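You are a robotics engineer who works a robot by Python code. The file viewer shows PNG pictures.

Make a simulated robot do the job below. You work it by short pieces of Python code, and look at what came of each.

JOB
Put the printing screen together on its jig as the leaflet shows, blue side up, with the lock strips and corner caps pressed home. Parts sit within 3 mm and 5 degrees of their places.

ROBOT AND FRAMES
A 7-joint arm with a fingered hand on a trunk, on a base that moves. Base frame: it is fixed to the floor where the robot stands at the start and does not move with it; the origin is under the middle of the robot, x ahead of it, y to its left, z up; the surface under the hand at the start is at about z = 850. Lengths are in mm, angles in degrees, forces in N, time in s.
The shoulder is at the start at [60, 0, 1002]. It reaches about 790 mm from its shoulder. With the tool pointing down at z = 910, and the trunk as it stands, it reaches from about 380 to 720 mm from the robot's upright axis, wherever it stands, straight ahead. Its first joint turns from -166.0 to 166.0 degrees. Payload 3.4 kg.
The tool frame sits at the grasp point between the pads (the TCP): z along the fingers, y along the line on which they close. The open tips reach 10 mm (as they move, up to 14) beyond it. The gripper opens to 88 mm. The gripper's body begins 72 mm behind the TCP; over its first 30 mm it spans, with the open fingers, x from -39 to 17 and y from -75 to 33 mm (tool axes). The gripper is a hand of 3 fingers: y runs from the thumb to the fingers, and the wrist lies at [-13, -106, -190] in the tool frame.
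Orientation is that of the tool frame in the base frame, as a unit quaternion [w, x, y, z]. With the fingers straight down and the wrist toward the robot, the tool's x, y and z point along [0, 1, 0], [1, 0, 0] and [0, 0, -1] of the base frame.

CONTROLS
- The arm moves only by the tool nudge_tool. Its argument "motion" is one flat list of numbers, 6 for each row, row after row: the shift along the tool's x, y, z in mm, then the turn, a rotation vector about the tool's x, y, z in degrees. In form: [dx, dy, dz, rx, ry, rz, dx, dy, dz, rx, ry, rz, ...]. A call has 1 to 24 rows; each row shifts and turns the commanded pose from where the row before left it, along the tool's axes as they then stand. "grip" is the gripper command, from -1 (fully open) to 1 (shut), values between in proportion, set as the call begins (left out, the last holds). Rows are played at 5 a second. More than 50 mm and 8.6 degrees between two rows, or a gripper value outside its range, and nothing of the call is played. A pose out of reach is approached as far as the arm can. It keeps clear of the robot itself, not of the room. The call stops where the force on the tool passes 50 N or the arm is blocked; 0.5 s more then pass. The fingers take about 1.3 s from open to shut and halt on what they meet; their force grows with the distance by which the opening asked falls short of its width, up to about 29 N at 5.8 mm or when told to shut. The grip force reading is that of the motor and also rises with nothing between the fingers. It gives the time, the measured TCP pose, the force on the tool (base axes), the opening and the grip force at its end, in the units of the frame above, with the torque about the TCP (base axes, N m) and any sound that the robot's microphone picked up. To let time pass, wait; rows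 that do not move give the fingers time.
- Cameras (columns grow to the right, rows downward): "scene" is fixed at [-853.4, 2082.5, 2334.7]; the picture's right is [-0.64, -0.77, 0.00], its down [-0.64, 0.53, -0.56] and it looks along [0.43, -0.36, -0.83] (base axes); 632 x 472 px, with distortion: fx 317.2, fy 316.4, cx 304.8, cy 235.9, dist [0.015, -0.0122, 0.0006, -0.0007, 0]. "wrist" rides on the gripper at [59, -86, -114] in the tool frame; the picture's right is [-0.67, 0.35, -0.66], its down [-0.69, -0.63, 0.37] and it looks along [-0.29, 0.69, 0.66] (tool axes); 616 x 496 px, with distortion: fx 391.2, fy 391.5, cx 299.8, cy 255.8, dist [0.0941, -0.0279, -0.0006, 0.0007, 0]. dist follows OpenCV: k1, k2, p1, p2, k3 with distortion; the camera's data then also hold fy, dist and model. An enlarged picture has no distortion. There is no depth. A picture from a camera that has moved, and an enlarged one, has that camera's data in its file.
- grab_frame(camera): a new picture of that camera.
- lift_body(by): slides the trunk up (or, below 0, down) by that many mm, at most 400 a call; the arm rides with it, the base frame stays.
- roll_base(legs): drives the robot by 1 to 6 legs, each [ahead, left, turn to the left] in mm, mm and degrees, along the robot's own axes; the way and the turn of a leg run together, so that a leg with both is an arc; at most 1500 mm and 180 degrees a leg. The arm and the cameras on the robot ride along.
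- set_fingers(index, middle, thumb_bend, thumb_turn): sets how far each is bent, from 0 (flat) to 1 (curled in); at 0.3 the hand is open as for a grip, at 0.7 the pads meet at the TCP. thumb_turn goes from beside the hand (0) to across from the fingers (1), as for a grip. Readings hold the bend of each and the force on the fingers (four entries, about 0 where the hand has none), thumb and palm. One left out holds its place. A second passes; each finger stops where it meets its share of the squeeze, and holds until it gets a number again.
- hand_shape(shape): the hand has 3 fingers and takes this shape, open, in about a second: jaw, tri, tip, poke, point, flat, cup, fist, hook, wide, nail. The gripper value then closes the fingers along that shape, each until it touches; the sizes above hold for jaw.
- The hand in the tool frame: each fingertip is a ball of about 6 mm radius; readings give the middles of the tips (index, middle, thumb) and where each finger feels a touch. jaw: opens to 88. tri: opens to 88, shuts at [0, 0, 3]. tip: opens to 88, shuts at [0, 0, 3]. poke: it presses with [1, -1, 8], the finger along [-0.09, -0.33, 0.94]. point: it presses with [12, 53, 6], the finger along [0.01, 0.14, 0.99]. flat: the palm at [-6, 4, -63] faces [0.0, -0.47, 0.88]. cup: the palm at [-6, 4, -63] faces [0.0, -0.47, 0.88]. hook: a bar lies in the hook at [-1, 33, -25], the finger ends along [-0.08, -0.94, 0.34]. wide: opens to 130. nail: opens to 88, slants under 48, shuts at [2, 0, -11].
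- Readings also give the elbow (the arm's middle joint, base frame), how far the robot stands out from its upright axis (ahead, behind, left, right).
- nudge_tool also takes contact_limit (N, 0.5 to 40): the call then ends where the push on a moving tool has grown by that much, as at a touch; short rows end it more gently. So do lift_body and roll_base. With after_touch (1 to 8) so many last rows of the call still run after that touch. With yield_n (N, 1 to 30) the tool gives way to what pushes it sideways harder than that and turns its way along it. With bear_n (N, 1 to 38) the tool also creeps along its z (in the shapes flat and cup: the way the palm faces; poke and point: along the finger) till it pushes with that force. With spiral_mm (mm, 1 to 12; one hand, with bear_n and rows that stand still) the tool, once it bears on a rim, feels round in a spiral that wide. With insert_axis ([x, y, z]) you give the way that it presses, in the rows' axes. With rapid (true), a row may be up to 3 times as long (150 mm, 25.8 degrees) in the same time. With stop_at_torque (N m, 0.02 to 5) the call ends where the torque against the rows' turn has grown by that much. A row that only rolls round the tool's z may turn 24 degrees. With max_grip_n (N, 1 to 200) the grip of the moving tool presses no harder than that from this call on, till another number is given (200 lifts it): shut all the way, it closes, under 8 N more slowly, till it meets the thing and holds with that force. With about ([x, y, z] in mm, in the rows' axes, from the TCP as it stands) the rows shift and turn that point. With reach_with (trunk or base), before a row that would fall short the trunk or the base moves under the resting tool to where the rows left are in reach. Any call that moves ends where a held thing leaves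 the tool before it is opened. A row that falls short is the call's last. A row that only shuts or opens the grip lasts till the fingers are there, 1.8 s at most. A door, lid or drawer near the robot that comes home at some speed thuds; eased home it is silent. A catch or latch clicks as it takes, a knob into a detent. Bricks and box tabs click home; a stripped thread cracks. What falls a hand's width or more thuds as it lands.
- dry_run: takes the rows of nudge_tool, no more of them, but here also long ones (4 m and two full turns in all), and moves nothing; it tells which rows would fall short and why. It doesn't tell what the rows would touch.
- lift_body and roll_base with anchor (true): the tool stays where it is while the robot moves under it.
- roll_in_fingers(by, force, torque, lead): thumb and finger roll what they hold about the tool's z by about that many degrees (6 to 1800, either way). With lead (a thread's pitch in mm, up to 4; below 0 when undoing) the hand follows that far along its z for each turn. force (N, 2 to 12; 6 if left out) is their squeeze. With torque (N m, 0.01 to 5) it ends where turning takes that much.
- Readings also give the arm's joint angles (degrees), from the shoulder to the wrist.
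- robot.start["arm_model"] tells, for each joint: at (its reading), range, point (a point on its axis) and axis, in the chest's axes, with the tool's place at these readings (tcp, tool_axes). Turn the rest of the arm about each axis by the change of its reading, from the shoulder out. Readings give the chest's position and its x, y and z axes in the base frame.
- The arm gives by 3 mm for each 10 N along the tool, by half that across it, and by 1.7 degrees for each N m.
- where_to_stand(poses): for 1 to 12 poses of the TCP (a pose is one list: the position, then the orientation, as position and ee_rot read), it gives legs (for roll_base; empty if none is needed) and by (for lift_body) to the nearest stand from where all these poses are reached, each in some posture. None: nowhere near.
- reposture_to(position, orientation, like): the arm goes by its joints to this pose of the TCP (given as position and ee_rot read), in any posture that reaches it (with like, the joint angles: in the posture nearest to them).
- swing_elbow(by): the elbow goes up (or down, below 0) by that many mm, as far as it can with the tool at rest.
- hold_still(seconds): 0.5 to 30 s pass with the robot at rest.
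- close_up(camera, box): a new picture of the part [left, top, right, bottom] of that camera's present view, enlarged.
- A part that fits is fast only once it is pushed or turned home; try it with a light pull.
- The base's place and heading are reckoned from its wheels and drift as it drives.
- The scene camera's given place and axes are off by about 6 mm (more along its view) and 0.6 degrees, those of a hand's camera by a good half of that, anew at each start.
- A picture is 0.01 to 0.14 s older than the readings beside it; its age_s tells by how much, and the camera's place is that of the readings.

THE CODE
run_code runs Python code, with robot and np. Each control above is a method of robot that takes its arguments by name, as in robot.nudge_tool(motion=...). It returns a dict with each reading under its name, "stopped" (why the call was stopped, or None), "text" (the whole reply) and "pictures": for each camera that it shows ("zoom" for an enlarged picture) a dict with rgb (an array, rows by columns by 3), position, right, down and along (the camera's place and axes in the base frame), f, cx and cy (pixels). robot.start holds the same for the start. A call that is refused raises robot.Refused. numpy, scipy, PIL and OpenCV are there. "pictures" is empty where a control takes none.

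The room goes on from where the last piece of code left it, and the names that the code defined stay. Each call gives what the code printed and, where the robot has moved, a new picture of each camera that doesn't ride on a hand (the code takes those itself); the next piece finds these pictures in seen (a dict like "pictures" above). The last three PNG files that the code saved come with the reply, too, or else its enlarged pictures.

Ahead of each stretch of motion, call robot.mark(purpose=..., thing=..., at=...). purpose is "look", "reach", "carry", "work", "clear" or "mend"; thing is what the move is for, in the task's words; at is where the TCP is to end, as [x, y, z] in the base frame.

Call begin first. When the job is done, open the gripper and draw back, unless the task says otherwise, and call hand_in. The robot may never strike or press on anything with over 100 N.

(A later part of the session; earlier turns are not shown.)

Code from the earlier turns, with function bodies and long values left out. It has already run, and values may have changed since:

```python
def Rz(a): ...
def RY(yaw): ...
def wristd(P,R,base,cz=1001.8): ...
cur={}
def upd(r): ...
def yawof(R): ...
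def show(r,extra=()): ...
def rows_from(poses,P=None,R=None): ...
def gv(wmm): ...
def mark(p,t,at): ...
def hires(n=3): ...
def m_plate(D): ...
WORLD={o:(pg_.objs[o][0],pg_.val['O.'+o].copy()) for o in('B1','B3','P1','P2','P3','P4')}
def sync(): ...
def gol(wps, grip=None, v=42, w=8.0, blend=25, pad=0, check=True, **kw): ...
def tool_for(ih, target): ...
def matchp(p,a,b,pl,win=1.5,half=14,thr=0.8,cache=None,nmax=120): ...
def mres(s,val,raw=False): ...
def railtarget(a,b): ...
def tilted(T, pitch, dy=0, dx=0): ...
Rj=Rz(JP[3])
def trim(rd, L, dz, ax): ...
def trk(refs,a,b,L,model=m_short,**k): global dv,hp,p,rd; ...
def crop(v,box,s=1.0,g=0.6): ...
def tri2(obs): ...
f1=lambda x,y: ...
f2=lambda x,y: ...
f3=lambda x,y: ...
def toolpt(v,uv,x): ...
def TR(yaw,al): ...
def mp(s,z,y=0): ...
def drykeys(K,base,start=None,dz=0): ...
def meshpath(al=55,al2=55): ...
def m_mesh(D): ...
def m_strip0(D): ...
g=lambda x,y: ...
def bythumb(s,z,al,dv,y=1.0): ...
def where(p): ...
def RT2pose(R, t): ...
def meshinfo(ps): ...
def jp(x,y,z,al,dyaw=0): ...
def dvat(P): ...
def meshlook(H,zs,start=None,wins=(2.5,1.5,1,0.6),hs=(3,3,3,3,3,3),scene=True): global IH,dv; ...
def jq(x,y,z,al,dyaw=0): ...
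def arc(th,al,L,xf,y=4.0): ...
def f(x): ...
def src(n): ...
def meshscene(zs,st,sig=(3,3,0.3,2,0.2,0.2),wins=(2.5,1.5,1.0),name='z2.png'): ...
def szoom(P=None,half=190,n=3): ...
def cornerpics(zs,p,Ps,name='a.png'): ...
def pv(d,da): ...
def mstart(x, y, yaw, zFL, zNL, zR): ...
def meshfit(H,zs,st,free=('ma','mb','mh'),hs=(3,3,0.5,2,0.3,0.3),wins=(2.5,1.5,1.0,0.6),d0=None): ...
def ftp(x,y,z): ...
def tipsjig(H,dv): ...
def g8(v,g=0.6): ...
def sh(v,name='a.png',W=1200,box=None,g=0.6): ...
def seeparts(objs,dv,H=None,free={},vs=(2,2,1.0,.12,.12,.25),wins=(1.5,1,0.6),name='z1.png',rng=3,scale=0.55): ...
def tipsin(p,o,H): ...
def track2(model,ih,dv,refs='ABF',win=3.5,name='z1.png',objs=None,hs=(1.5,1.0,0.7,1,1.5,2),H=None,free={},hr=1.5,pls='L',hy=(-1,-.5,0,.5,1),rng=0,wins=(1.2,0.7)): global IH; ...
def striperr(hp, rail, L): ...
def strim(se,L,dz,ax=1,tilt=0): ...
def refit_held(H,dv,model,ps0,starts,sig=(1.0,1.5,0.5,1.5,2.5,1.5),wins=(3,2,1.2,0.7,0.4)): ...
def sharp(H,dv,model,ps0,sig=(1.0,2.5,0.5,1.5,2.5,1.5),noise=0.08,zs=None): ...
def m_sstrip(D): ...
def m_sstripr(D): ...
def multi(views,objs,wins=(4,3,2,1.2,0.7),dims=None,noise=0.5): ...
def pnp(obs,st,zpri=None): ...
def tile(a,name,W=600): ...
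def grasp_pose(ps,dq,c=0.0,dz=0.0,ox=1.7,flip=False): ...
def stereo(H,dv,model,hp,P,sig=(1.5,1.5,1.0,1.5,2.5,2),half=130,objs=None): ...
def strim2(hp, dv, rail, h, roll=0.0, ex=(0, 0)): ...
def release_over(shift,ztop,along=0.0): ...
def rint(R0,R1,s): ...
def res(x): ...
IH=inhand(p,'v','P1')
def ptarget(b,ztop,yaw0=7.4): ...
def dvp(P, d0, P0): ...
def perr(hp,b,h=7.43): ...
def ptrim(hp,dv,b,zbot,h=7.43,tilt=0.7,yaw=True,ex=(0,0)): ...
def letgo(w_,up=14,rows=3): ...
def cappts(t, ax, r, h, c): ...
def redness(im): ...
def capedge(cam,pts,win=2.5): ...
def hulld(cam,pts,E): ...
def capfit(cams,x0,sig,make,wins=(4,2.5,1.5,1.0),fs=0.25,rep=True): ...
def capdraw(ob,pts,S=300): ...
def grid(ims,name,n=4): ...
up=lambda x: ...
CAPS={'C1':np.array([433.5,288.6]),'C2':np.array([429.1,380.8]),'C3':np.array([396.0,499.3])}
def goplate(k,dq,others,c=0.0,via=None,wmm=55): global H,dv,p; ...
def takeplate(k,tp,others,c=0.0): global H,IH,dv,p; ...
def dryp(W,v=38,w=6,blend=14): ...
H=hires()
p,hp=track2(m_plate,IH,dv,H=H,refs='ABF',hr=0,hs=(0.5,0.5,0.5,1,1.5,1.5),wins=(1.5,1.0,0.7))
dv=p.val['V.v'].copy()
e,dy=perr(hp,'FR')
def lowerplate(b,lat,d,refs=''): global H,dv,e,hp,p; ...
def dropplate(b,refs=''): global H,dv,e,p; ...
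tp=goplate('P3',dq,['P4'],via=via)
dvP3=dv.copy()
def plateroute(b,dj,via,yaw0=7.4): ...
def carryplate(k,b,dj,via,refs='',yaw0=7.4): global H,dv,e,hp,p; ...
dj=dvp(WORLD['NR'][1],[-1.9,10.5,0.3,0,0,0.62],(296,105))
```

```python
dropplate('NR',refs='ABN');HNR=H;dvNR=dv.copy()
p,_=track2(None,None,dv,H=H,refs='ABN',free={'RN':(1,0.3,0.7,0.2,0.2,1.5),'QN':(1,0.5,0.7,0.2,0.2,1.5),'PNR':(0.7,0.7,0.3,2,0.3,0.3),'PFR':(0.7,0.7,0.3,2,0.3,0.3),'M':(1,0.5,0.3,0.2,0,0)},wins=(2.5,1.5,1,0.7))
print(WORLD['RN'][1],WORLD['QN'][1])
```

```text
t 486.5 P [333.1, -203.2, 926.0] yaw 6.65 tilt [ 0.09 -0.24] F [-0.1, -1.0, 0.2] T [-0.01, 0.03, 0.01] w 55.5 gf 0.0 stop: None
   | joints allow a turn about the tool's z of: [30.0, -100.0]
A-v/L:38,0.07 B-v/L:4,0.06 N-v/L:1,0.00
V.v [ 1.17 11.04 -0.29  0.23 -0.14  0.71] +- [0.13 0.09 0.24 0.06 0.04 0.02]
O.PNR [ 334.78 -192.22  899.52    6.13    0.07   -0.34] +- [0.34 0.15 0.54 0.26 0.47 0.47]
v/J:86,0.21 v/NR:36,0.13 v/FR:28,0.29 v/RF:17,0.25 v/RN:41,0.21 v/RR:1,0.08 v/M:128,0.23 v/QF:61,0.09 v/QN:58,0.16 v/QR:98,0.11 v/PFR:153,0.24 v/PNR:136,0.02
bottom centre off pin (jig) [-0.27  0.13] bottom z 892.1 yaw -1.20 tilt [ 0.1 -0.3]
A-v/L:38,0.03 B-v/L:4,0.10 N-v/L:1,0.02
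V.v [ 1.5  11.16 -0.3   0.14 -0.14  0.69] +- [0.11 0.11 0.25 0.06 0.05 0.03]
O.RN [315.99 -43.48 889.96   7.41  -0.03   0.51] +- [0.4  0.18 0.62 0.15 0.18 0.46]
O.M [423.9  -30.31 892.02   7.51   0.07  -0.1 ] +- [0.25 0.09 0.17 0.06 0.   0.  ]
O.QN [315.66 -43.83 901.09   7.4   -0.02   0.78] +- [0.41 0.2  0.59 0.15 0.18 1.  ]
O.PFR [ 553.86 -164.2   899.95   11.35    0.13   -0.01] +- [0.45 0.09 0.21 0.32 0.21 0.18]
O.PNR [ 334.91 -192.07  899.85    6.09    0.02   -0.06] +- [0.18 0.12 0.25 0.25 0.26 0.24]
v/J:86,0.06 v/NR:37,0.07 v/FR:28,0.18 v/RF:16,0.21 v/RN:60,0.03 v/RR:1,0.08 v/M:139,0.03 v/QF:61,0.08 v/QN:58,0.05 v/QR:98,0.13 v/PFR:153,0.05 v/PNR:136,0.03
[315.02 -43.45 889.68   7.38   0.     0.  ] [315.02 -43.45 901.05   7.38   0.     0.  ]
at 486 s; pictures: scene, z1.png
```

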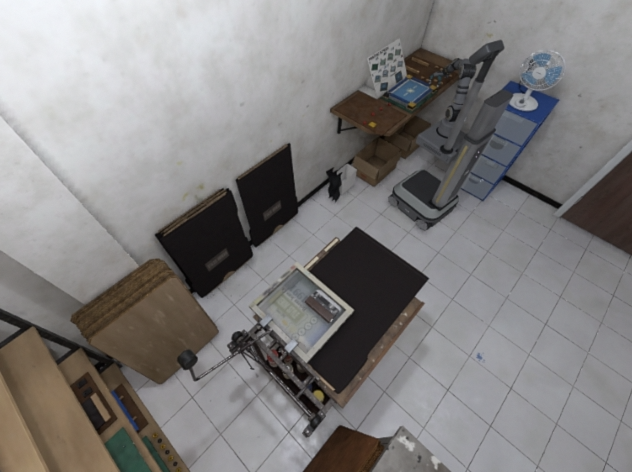

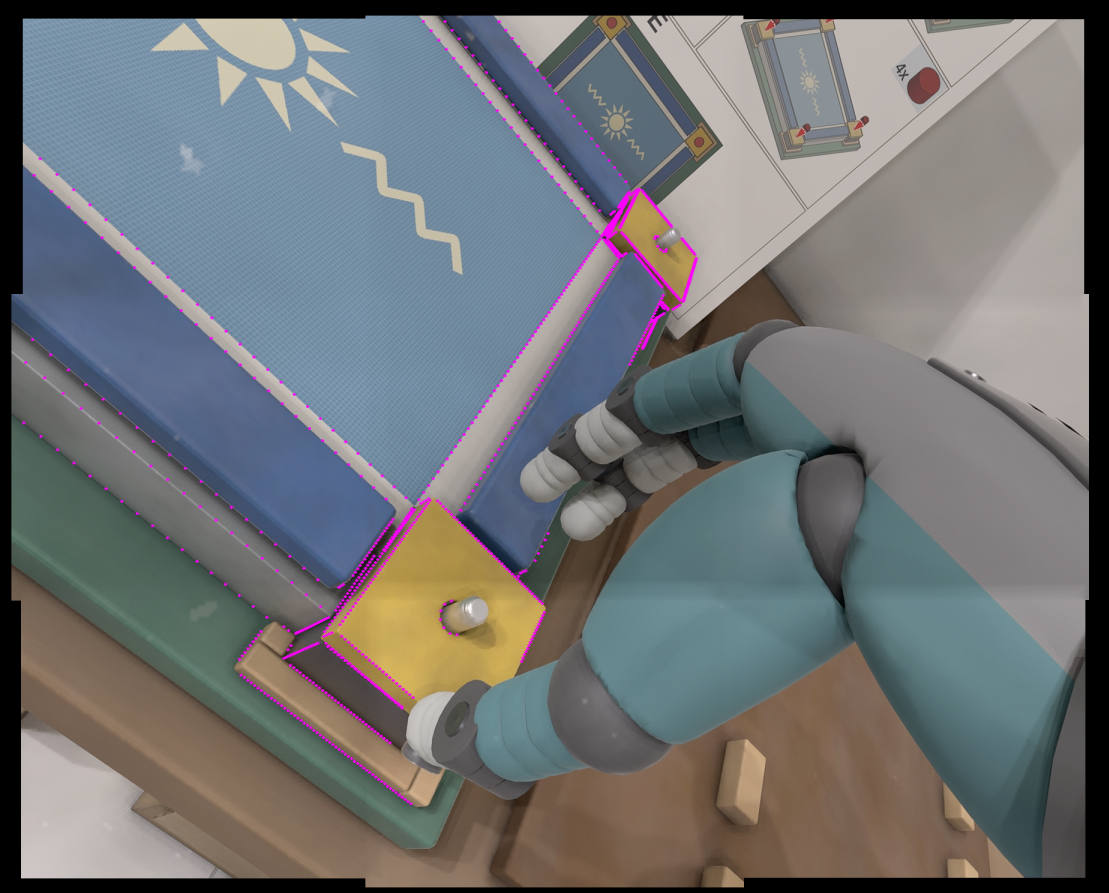

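```python
for k in('RN','QN','M','PNR','PFR'):
    v=p.val['O.'+k].copy();v[2]=WORLD[k][1][2];v[4:]=0
    if k=='RN':v[0]-=0.1
    WORLD[k]=(WORLD[k][0],v)
dj=np.array([0.7,12.7,0.1,0,0,0.52]);Rt=RY(27.4-dj[5]);tipi=np.array(cur['r']['fingertips'][0]);print(cur['r']['fingertips'])
B=WORLD['FR'][1]
def itp(x,y,z): return np.r_[B[:2],0]+Rz(B[3]-180)@[x,y,0]+[0,0,z]-dj[:3]-Rz(dj[5])@Rt@tipi
Ph=itp(33,-17,890.5)
Pc,Rc=sync()
W=[(Pc+[25,0,4],Rc),(Ph+[-6,0,36],Rt),(Ph+[0,0,14],Rt),(Ph,Rt)]
print(Ph,wristd(Ph+[0,0,36],Rt,(-74.8,50.7,-1.6),972),dryp(W))
```

```text
[[4.8, 33.4, 4.1], [-8.9, 32.3, 3.1], [-0.7, -33.8, 3.7]]
[ 559.98 -209.09  894.5 ] 599.3927636649032 ('would fall short: row 6, 7 (row 6: the arm is stretched; short by 7.0 mm and 1.0 degrees; no clear posture reaches the last pose from here; it does wi', 8)
at 486 s; pictures: scene
```

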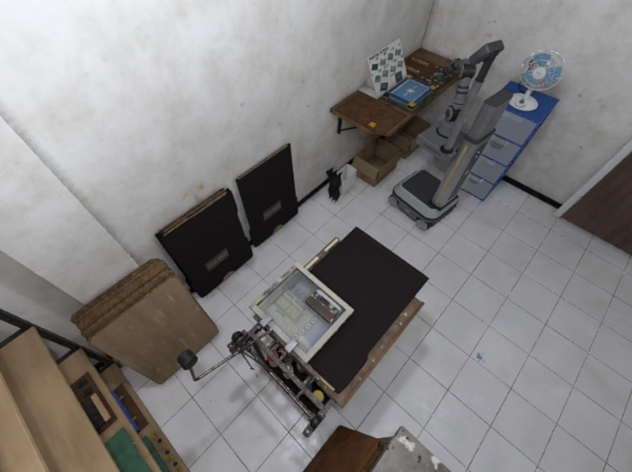

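```python
Rt=TR(12.6-dj[5],88);tipi=np.array([5,43.3,3.0])
Ph=itp(33,-18,890.8)
W=[(Pc+[25,0,4],Rc),(Ph+[-6,0,34],Rt),(Ph+[0,0,14],Rt),(Ph,Rt)]
print(Ph,wristd(Ph+[0,0,34],Rt,(-74.8,50.7,-1.6),972),dryp(W))
mark('reach','yellow plate',Ph)
r=gol(W,grip=gv(75),v=30,w=5,blend=10)
H=hires()
p,_=track2(None,None,dj,H=H,refs='ABF',free={'PFR':(0.7,0.7,0.3,2,0.3,0.3)},wins=(2.5,1.5,1,0.7))
dv=p.val['V.v'].copy();e,dy=perr(p.val['O.PFR'],'FR')
def tipsblk(b,H,dv):
    B=WORLD[b][1];y=(B[3]-7.4+45)%90-45+7.4;X=np.array(cur['r']['fingertips'])@(Rz(dv[5])@H['tR']).T+H['tP']+dv[:3]-np.r_[B[:2],0]
    return (X@Rz(y)).round(1)
print(tipsblk('FR',H,dv))
```

```text
[ 546.32 -204.79  892.19] 556.5751341433747 ('every row is in reach', 8)
t 489.3 P [548.6, -205.1, 892.7] yaw 12.18 tilt [ 0.6  -1.81] F [0.3, 0.0, -1.2] T [0.03, 0.02, 0.03] w 76.6 gf 0.0 stop: None
   | joints allow a turn about the tool's z of: [100.0, -10.0]
   aim [ 546.32 -204.79  892.19] rows 10 joints [25.8, 53.6, -11.0, 46.9, 42.8, 56.7, -60.7]
A-v/L:38,0.02 B-v/L:4,0.17
V.v [ 0.77 13.22 -0.7  -0.01 -0.01  0.6 ] +- [0.18 0.05 0.18 0.08 0.08 0.05]
O.PFR [ 553.7  -164.2   899.98   11.33   -0.01   -0.07] +- [0.22 0.08 0.22 0.25 0.25 0.23]
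v/J:14,0.01 v/FR:32,0.16 v/RF:19,0.09 v/M:54,0.10 v/QF:52,0.05 v/QR:51,0.07 v/PFR:150,0.03
bottom centre off pin (jig) [0.56 0.04] bottom z 892.5 yaw 3.67 tilt [-0.  -0.1]
[[ 36.3 -17.5 889.7]
 [ 37.6 -32.1 890.5]
 [-50.8 -30.6 888. ]]
at 489 s; pictures: scene, z1.png
```

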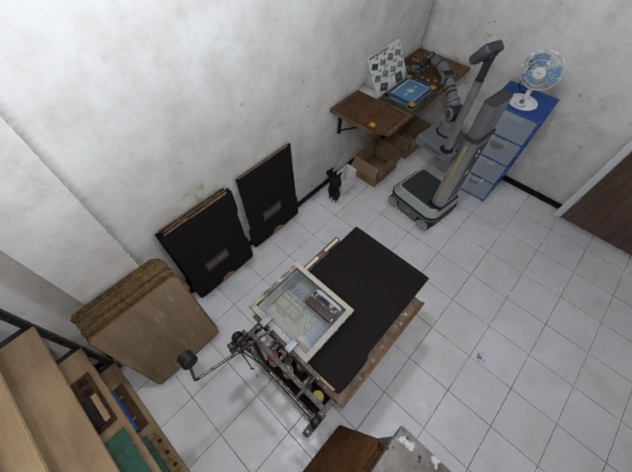

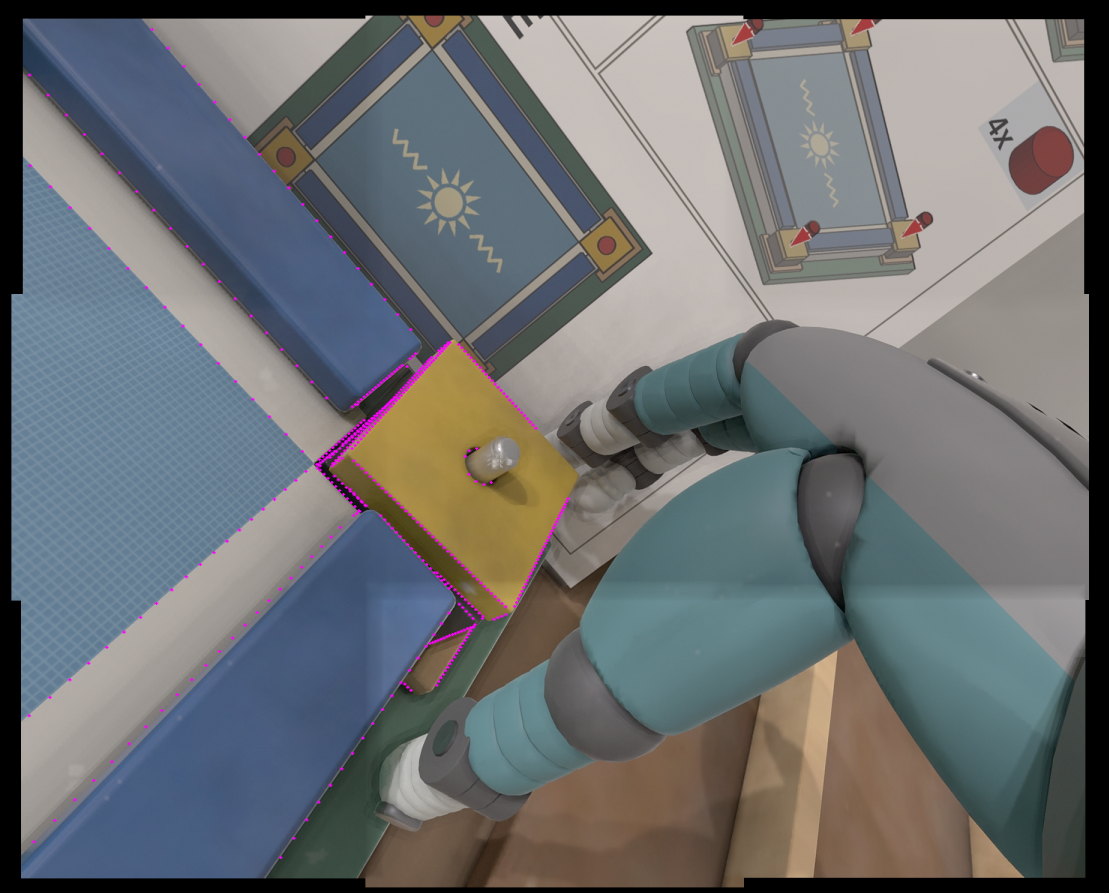

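```python
WORLD['PFR']=(m_plate,np.r_[p.val['O.PFR'][:2],899.85,p.val['O.PFR'][3],0,0])
mark('work','yellow plate',cur['P']+Rj@[-8.5,0,0])
u=cur['R'].T@(Rj@[-1,0,0.0])
m=sum([[float(x) for x in u*s]+[0,0,0] for s in (4.0,2.5,1.2,0.8)],[])
r=upd(robot.nudge_tool(motion=m,contact_limit=3));show(r);print(r['finger forces'])
H=hires()
p,_=track2(None,None,dv,H=H,refs='ABF',free={'PFR':(1,1,0.3,3,0.3,0.3)},wins=(2.5,1.5,1,0.7))
dv=p.val['V.v'].copy();e,dy=perr(p.val['O.PFR'],'FR');print(tipsblk('FR',H,dv))
```

```text
t 490.7 P [538.9, -206.3, 892.2] yaw 12.18 tilt [ 0.6  -1.81] F [1.2, -0.3, 0.0] T [0.01, -0.03, -0.03] w 76.3 gf 0.0 stop: None
   | touch: [[6.5, 38.0, -8.1], -, -]
   | joints allow a turn about the tool's z of: [100.0, -10.0]
[1.1, 0.0, 0.0, 0.0, 0.1, 0.0]
A-v/L:37,0.04 B-v/L:4,0.14
V.v [ 1.17 12.47 -0.53  0.03 -0.07  0.63] +- [0.2  0.05 0.19 0.08 0.08 0.05]
O.PFR [ 552.89 -163.92  899.91    5.32    0.04   -0.12] +- [0.26 0.09 0.23 0.32 0.27 0.22]
v/J:15,0.01 v/FR:38,0.13 v/RF:5,0.08 v/M:53,0.08 v/QF:53,0.07 v/QR:56,0.09 v/PFR:114,0.04
bottom centre off pin (jig) [-0.2   0.42] bottom z 892.5 yaw -2.34 tilt [ 0.  -0.1]
[[ 26.9 -18.6 890.1]
 [ 28.4 -32.5 890.1]
 [-60.  -31.1 887.6]]
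at 491 s; pictures: scene, z1.png
```

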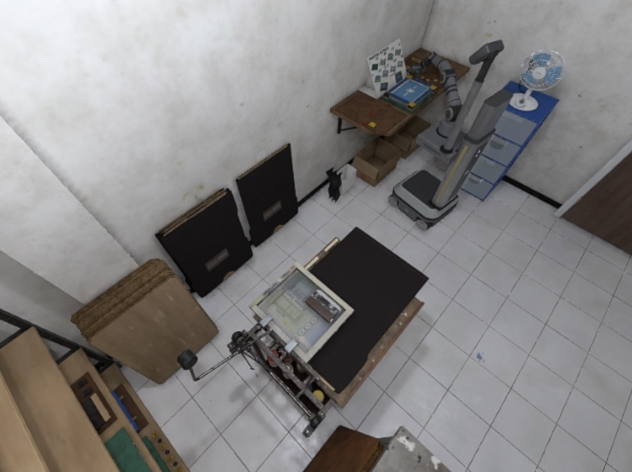

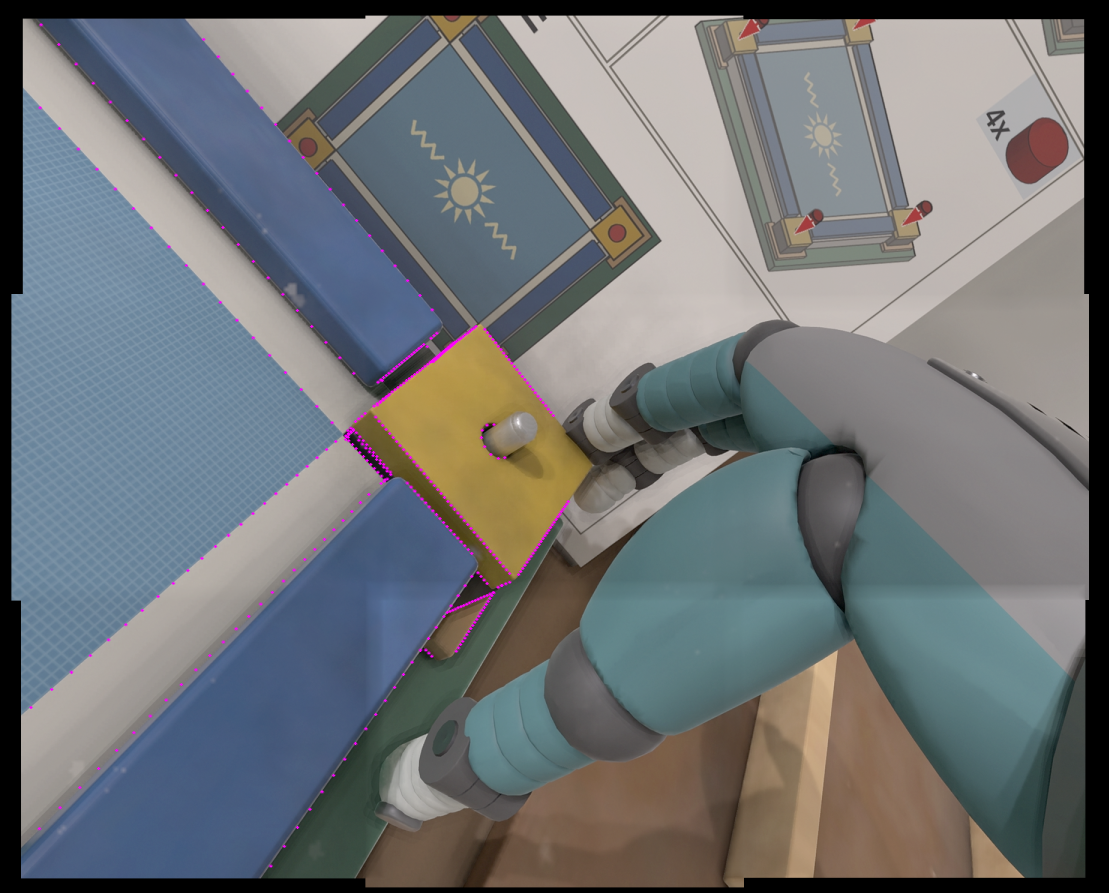

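```python
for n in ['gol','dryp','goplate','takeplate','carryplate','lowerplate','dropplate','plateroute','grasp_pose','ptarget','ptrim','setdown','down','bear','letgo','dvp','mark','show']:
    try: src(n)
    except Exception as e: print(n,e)
print(WORLD.keys()); print(WORLD['P4'],WORLD['PFR'])
show()
```

```text
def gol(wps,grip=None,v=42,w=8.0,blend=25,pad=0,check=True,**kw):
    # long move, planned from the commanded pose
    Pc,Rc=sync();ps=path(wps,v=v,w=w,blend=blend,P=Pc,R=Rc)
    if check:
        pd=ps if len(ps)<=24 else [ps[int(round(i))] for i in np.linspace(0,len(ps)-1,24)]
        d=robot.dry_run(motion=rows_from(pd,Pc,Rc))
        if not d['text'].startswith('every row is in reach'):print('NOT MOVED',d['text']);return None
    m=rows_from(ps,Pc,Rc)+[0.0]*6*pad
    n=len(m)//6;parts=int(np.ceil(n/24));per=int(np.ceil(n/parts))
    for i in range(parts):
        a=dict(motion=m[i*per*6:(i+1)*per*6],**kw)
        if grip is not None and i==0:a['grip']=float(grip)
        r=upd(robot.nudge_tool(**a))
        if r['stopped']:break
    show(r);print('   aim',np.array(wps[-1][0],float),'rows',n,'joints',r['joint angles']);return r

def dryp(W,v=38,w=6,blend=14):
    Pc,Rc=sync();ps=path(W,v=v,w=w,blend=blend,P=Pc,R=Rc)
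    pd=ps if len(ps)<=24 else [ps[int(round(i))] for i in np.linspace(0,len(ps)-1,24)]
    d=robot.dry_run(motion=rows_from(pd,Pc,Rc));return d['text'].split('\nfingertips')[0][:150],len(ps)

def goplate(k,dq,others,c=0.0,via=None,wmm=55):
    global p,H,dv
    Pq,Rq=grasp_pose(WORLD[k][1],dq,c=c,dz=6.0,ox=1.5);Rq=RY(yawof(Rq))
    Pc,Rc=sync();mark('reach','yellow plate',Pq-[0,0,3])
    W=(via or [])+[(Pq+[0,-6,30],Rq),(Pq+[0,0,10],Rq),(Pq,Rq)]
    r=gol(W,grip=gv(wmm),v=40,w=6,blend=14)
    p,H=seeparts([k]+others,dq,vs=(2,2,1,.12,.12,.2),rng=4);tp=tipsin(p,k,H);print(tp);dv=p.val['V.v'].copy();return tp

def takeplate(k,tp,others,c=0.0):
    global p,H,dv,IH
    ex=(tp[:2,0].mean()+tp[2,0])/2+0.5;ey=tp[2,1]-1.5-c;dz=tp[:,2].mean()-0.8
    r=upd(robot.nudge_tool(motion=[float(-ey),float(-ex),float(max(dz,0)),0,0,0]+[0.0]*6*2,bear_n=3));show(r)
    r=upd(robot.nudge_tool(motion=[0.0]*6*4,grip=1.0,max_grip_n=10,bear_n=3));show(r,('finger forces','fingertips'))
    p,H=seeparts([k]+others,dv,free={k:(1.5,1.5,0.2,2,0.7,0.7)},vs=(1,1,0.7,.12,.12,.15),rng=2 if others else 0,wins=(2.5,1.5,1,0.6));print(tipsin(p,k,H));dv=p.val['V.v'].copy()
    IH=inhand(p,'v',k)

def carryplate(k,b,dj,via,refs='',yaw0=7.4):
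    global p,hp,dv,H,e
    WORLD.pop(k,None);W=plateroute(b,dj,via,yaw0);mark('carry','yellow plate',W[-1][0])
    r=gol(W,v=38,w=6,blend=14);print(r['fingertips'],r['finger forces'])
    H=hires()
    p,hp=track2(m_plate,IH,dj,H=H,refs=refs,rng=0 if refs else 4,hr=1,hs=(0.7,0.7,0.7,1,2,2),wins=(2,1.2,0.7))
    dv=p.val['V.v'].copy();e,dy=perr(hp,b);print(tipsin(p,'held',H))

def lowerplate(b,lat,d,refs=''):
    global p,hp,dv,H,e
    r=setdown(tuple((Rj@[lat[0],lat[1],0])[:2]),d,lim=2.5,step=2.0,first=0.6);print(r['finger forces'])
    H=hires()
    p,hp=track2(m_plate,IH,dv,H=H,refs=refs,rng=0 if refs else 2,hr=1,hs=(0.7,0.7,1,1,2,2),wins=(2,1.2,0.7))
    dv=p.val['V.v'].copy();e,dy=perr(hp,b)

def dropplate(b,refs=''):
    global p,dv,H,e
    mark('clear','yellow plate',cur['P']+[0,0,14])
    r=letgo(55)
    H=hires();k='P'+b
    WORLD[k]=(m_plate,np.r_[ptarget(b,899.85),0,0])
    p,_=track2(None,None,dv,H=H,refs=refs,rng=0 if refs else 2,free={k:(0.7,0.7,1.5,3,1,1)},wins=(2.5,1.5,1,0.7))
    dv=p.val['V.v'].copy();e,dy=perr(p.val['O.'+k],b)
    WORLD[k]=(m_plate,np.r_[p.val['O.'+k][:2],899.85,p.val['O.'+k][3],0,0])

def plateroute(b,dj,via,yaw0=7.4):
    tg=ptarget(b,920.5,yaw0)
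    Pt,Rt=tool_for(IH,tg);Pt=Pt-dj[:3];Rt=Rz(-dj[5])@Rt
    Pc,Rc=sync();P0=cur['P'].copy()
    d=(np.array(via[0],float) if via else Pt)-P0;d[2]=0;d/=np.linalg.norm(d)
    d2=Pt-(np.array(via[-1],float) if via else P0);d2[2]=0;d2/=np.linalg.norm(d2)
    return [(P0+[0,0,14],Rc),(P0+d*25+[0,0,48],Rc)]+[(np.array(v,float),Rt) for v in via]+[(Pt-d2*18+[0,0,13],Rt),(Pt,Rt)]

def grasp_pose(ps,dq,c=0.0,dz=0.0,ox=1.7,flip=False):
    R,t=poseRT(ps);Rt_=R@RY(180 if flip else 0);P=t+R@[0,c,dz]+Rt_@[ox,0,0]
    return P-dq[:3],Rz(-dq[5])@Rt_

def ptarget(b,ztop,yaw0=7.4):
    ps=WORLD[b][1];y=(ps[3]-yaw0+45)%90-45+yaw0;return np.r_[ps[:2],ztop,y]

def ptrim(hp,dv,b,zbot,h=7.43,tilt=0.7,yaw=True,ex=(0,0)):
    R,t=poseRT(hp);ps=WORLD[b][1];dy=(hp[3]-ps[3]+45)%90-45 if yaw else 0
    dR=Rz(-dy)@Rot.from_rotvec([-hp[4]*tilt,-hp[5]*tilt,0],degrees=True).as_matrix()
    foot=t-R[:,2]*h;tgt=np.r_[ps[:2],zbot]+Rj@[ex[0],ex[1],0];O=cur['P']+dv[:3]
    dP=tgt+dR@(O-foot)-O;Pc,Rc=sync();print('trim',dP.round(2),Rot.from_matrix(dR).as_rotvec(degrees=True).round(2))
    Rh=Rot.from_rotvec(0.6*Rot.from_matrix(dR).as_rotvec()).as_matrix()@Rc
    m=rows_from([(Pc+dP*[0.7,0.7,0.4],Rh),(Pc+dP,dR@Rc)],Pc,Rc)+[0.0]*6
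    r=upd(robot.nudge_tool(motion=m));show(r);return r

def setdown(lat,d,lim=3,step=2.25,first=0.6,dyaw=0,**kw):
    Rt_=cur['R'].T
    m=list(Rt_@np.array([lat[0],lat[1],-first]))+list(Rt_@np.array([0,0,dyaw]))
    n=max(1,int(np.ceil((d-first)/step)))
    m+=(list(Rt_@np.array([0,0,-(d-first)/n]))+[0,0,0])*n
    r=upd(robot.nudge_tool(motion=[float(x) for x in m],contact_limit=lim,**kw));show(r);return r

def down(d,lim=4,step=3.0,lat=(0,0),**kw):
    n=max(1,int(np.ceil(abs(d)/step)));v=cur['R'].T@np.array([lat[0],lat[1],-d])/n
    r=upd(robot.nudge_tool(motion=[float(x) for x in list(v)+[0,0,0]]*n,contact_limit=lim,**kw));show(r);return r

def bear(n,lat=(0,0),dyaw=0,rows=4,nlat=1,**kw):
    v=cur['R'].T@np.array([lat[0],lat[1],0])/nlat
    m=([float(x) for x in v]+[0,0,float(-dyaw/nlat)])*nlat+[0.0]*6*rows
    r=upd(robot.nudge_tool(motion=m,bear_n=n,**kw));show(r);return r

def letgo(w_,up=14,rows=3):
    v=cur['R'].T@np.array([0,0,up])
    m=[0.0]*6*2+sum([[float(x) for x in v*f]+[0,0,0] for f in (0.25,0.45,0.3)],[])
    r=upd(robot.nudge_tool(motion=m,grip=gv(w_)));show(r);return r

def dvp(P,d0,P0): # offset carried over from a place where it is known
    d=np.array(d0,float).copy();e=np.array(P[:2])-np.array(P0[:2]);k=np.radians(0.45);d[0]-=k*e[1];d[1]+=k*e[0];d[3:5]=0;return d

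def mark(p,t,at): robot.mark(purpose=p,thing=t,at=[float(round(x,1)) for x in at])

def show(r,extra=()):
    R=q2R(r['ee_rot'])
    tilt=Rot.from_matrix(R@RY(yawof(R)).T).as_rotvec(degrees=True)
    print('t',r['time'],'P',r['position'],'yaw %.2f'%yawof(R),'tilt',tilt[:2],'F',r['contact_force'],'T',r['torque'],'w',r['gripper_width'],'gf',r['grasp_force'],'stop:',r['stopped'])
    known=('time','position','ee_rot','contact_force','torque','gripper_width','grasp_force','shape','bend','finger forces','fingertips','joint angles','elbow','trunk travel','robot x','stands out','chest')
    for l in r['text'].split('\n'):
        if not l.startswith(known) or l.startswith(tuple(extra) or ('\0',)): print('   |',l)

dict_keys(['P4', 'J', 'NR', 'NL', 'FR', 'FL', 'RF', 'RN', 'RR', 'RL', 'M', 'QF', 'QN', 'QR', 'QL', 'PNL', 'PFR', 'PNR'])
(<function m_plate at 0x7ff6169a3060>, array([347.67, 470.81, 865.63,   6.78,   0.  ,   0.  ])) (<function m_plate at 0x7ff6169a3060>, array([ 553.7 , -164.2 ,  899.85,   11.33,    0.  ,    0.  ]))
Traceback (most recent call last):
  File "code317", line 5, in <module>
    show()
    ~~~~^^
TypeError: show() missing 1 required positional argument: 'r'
at 491 s; pictures: none, as the robot has not moved
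```

```python
WORLD['PFR']=(m_plate,np.array([552.9,-163.9,899.85,5.3,0,0]))
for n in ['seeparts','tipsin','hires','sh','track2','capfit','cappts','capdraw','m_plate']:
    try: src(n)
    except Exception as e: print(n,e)
print(CAPS)
Pc,Rc=sync();print(Pc,yawof(Rc))
dq=dvp(WORLD['P4'][1][:3],dvP3,(400,450)) if 'dvP3' in globals() else None
print(dvP3,dq)
print(WORLD['P4'])
H=hires();sh(H,'now',1000)
```

```text
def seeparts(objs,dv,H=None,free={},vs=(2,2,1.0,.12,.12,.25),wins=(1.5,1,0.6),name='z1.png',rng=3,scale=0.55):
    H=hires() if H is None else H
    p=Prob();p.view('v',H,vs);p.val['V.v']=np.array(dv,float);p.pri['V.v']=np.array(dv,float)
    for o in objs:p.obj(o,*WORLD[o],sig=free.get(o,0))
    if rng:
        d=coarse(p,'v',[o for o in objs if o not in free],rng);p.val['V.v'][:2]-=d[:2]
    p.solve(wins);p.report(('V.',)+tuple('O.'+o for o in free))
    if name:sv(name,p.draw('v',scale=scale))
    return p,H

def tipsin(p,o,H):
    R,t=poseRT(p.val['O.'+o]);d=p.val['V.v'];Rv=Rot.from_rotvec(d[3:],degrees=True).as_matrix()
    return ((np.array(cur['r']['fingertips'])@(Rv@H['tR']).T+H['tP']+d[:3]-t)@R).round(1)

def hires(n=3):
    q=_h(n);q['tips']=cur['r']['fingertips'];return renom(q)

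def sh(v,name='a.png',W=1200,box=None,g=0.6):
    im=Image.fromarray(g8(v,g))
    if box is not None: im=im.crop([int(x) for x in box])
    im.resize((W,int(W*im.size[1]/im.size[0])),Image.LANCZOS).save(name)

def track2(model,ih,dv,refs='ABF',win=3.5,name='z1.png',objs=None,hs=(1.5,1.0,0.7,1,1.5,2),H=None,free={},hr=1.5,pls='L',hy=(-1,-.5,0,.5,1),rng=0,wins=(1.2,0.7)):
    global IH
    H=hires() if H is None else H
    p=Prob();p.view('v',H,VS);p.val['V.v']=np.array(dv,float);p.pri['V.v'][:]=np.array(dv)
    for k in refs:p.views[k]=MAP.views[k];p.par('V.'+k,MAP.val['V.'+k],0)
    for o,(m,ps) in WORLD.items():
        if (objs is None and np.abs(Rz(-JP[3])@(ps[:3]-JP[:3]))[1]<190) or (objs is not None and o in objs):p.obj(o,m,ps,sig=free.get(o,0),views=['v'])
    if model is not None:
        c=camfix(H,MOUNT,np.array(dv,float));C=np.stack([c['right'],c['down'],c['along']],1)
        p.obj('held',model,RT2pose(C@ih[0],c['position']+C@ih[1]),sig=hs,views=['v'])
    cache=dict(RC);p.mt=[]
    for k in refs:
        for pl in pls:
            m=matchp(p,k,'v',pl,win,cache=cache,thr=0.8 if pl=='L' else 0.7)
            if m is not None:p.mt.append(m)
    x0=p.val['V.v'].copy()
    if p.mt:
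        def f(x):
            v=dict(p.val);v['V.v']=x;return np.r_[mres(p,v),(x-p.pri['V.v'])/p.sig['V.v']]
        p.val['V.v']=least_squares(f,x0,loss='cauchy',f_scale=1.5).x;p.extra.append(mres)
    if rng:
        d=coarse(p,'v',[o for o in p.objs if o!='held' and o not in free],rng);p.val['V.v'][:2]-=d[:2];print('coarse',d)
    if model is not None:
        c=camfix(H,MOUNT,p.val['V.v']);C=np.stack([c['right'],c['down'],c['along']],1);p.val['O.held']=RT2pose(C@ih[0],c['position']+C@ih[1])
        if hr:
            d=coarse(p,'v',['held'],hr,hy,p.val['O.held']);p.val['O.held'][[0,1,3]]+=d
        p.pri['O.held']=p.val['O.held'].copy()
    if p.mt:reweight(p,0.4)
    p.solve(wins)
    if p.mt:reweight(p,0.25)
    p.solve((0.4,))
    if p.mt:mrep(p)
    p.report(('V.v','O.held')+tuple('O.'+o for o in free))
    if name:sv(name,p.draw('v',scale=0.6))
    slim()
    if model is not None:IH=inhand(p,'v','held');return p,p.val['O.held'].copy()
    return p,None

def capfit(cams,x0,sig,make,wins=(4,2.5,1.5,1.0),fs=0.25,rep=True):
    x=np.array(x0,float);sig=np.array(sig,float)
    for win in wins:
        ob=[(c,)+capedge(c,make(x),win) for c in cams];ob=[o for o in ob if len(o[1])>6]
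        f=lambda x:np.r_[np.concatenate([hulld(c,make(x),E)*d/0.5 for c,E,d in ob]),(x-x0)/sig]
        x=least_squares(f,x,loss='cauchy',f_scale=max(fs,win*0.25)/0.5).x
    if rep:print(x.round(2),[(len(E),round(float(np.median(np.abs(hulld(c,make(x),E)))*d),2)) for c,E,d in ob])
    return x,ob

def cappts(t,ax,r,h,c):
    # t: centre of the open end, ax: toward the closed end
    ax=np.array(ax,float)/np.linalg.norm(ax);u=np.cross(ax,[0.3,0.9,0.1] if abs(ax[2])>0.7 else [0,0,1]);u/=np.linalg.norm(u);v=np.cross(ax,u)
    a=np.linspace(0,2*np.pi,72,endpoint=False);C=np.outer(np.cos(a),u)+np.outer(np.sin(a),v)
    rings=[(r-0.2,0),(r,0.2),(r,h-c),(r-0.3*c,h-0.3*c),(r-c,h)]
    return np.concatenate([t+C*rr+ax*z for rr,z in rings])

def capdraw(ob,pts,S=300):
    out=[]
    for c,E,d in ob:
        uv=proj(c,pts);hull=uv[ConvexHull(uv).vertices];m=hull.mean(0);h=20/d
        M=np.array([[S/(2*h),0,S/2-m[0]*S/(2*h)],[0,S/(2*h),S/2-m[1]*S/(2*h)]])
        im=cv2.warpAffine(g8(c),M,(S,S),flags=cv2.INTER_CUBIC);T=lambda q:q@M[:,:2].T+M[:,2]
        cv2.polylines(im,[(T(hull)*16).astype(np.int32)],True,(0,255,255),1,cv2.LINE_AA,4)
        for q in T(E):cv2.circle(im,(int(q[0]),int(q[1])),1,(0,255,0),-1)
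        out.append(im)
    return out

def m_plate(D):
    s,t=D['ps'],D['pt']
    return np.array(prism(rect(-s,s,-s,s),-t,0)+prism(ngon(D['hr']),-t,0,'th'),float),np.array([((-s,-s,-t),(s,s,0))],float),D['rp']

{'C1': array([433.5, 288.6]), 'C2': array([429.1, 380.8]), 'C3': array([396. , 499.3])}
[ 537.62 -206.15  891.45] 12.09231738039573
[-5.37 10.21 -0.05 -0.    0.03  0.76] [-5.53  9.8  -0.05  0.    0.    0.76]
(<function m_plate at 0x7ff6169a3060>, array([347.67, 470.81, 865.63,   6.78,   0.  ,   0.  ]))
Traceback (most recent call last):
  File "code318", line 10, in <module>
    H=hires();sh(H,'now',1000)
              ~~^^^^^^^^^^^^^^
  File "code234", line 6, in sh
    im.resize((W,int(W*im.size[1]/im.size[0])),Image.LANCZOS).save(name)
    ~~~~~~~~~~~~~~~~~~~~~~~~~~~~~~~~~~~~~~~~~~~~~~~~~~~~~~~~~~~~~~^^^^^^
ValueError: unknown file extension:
at 491 s; pictures: scene, 3242_zoom.png, 3243_zoom.png, 3244_zoom.png
```

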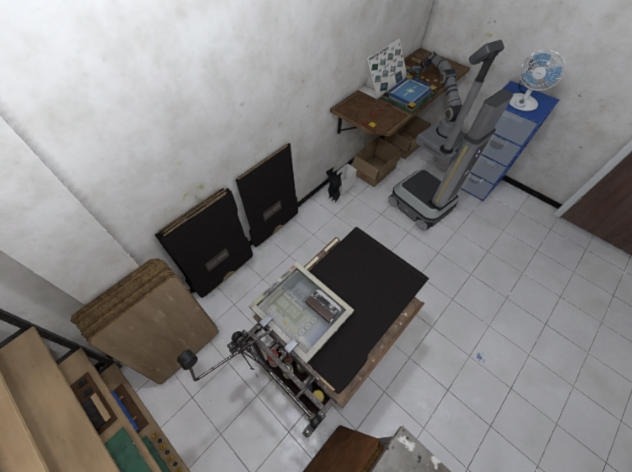

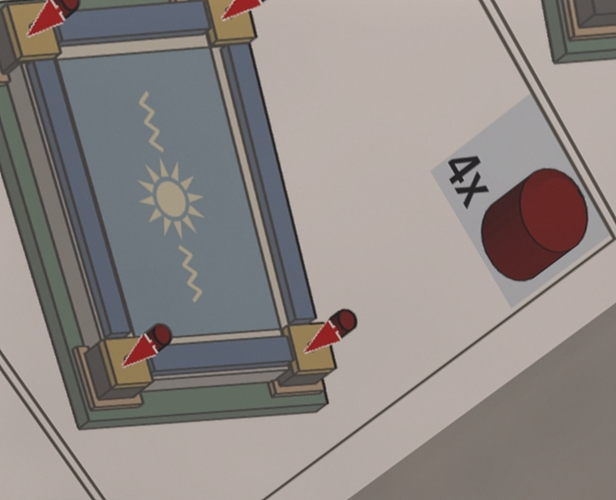

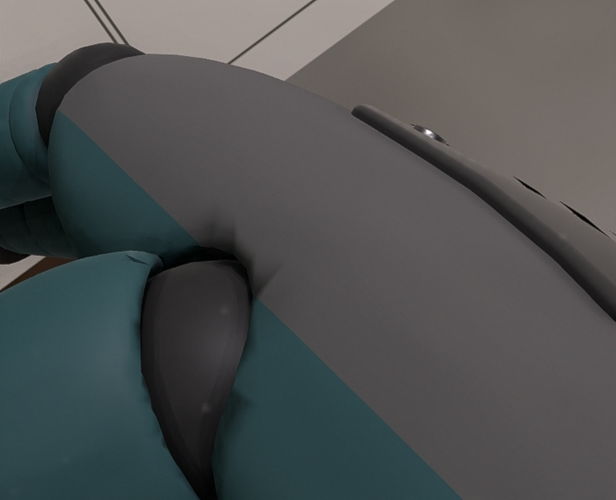

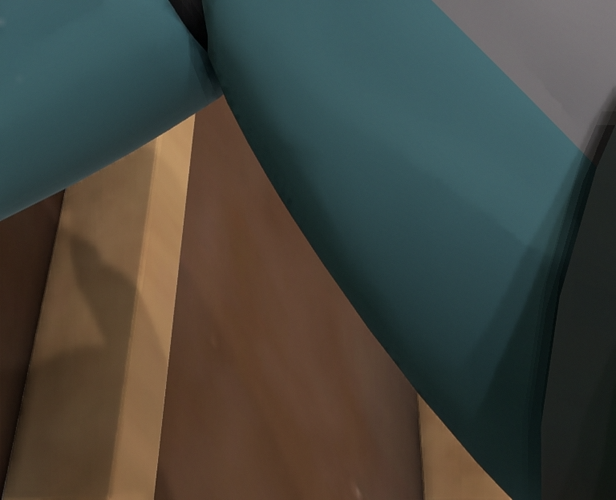

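```python
sh(H,'a.png',1000)
dq=np.array([-5.5,10.0,0,0,0,0.76])
Pq,Rq=grasp_pose(WORLD['P4'][1],dq,c=-5,dz=6.0,ox=1.5);Rq=RY(yawof(Rq));print(Pq,yawof(Rq))
Pc,Rc=sync()
ex_=Rj[:,0]
Rm=RY(8)
via=[(Pc+ex_*4.5+[0,0,3],Rc),(Pc+ex_*4+[0,0,22],Rc),(Pc+ex_*0+[0,3,42],Rc),(np.array([470.,-80,940]),Rm),(np.array([400.,110,940]),Rm),(np.array([365.,380,925]),Rq)]
W=via+[(Pq+[0,-6,30],Rq),(Pq+[0,0,10],Rq),(Pq,Rq)]
print(dryp(W,v=40))
print(cur['r']['joint angles'],cur['r']['fingertips'])
```

```text
[353.58 457.33 871.63] 6.019616219337167
('every row is in reach', 21)
[26.2, 51.0, -10.5, 51.5, 43.2, 55.5, -62.8] [[4.5, 44.1, 3.1], [-9.5, 44.3, 3.1], [-0.1, -43.6, 2.7]]
at 491 s; pictures: scene, a.png
```

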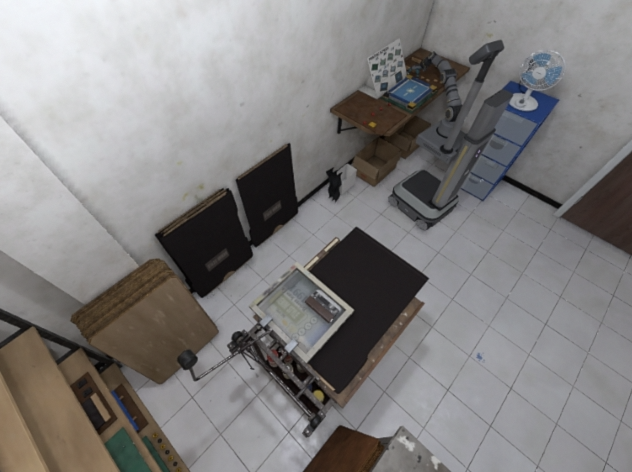

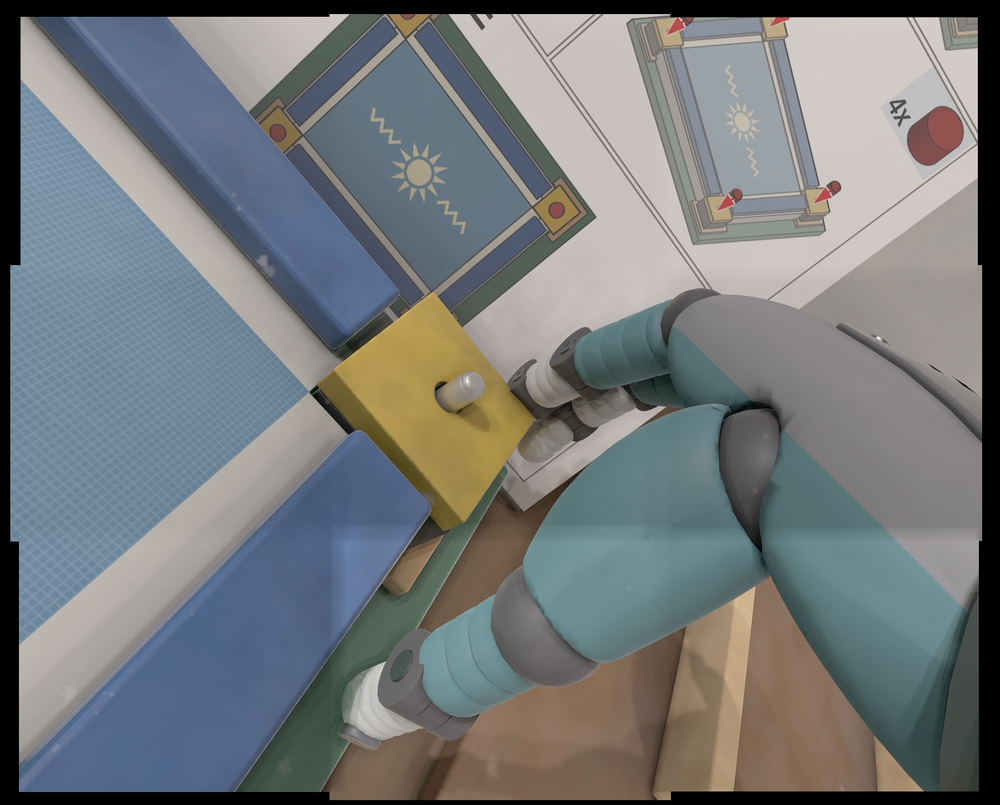

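```python
Pc,Rc=sync();ex_=Rj[:,0];ey_=Rj[:,1]
P1=Pc+ex_*4-ey_*2.5+[0,0,2];P2=Pc+ex_*4.5-ey_*3+[0,0,14];P3=Pc+ex_*2-ey_*1+[0,0,38]
mark('clear','yellow plate',P3)
r=upd(robot.nudge_tool(motion=rows_from([(P1,Rc),(P2,Rc),(P3,Rc)],Pc,Rc)));show(r,('finger forces',))
Rm=RY(8)
via=[(np.array([470.,-80,942]),Rm),(np.array([400.,110,942]),Rm),(np.array([365.,380,925]),Rq)]
tp=goplate('P4',dq,[],c=-5,via=via,wmm=53)
```

```text
t 492.0 P [540.3, -206.9, 929.7] yaw 12.34 tilt [ 0.51 -1.74] F [0.6, 0.7, 0.1] T [0.02, -0.02, -0.01] w 76.3 gf 0.1 stop: None
   | finger forces: [0.0, 0.0, 0.0, 0.1, 0.1, 0.0]
   | joints allow a turn about the tool's z of: [100.0, -10.0]
t 497.0 P [354.3, 460.1, 874.6] yaw 6.32 tilt [-0.31 -0.18] F [0.1, -0.2, 0.3] T [0.0, 0.02, 0.02] w 53.6 gf 0.0 stop: None
   | joints allow a turn about the tool's z of: [50.0, -120.0]
   aim [353.58 457.33 871.63] rows 20 joints [-46.2, 35.0, 15.3, 81.3, -50.4, 49.4, 78.0]
V.v [-6.14 10.55 -0.78  0.01  0.01  0.69] +- [0.25 0.11 0.33 0.12 0.12 0.16]
v/P4:136,0.02
[[ 31.9   4.4   5.1]
 [ 34.  -10.1   5.4]
 [-32.9  -0.6   5.4]]
at 497 s; pictures: scene, z1.png
```

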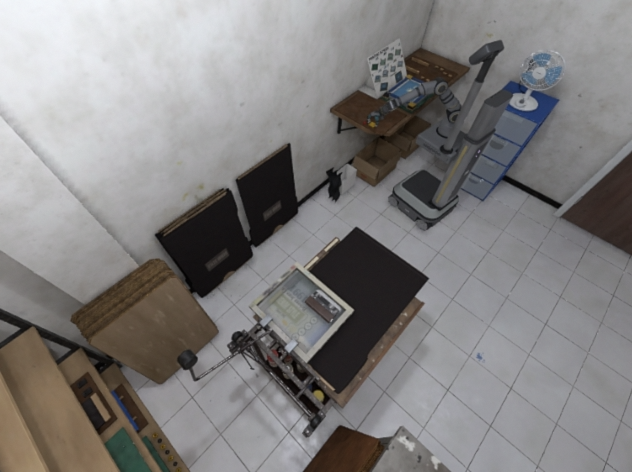

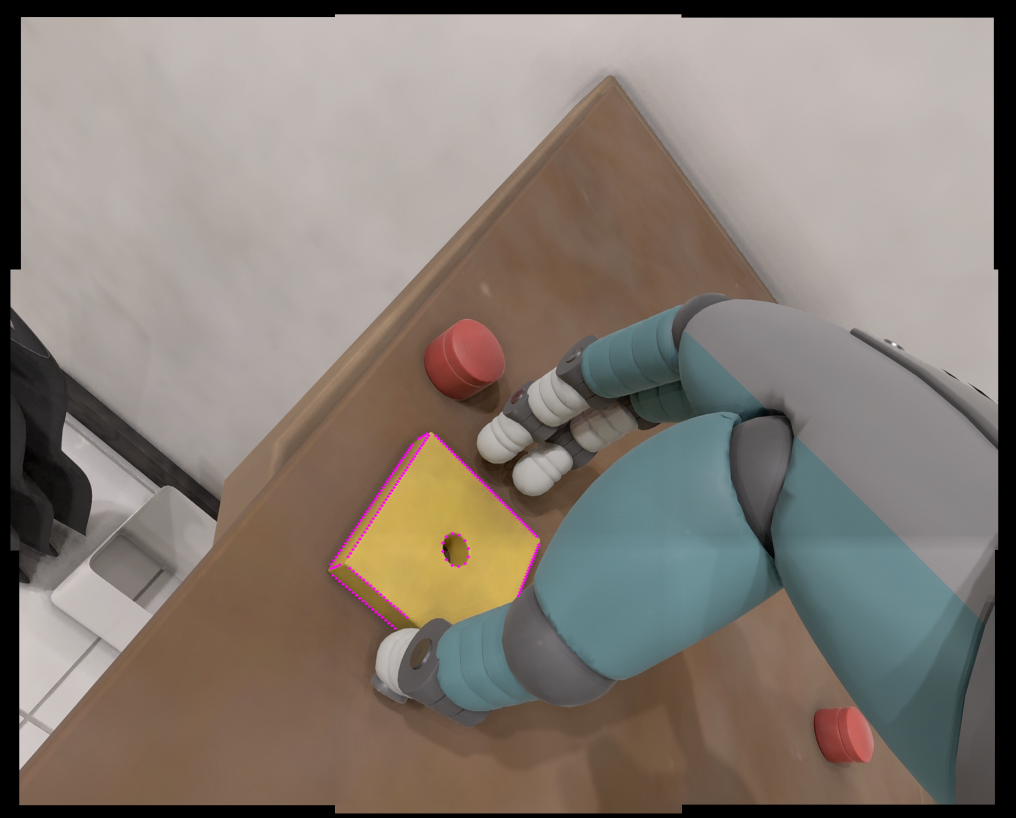

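```python
HP4=H;dvP4=dv.copy()
takeplate('P4',tp,[],c=-1.5)
```

```text
t 498.1 P [355.4, 458.9, 869.4] yaw 6.32 tilt [-0.23 -0.26] F [0.6, -0.4, 5.9] T [-0.04, 0.04, 0.04] w 53.8 gf 0.0 stop: None
   | mean force: [0.25, -0.18, 2.87]
   | touch: [-, [-6.8, 32.8, 10.4], [3.2, -36.9, 10.4]]
   | joints allow a turn about the tool's z of: [50.0, -120.0]
t 499.6 P [352.0, 458.7, 869.4] yaw 6.32 tilt [-0.15 -0.17] F [-0.5, 0.9, 2.4] T [-0.01, 0.08, 0.03] w 39.1 gf 9.8 stop: None
   | mean force: [0.25, -0.09, 3.91]
   | finger forces: [5.7, 3.3, 0.0, 0.0, 11.2, 0.1]
   | fingertips: [[4.8, 23.0, 3.2], [-9.1, 23.8, 2.7], [-0.2, -28.6, 2.2]]
   | touch: [[6.5, 20.1, 3.3], [-9.1, 19.7, 3.3], [0.5, -26.4, 3.2]]
   | joints allow a turn about the tool's z of: [50.0, -120.0]
V.v [-6.32 10.57 -0.8   0.01  0.01  0.7 ] +- [0.84 0.83 0.65 0.12 0.12 0.15]
O.P4 [348.09 470.77 865.63   5.44   0.03   0.02] +- [0.89 0.84 0.2  0.42 0.59 0.68]
v/P4:69,0.01
[[ 20.5   4.2  -0.5]
 [ 21.7  -9.6   0.1]
 [-30.9  -2.1   0.4]]
at 500 s; pictures: scene, z1.png
```

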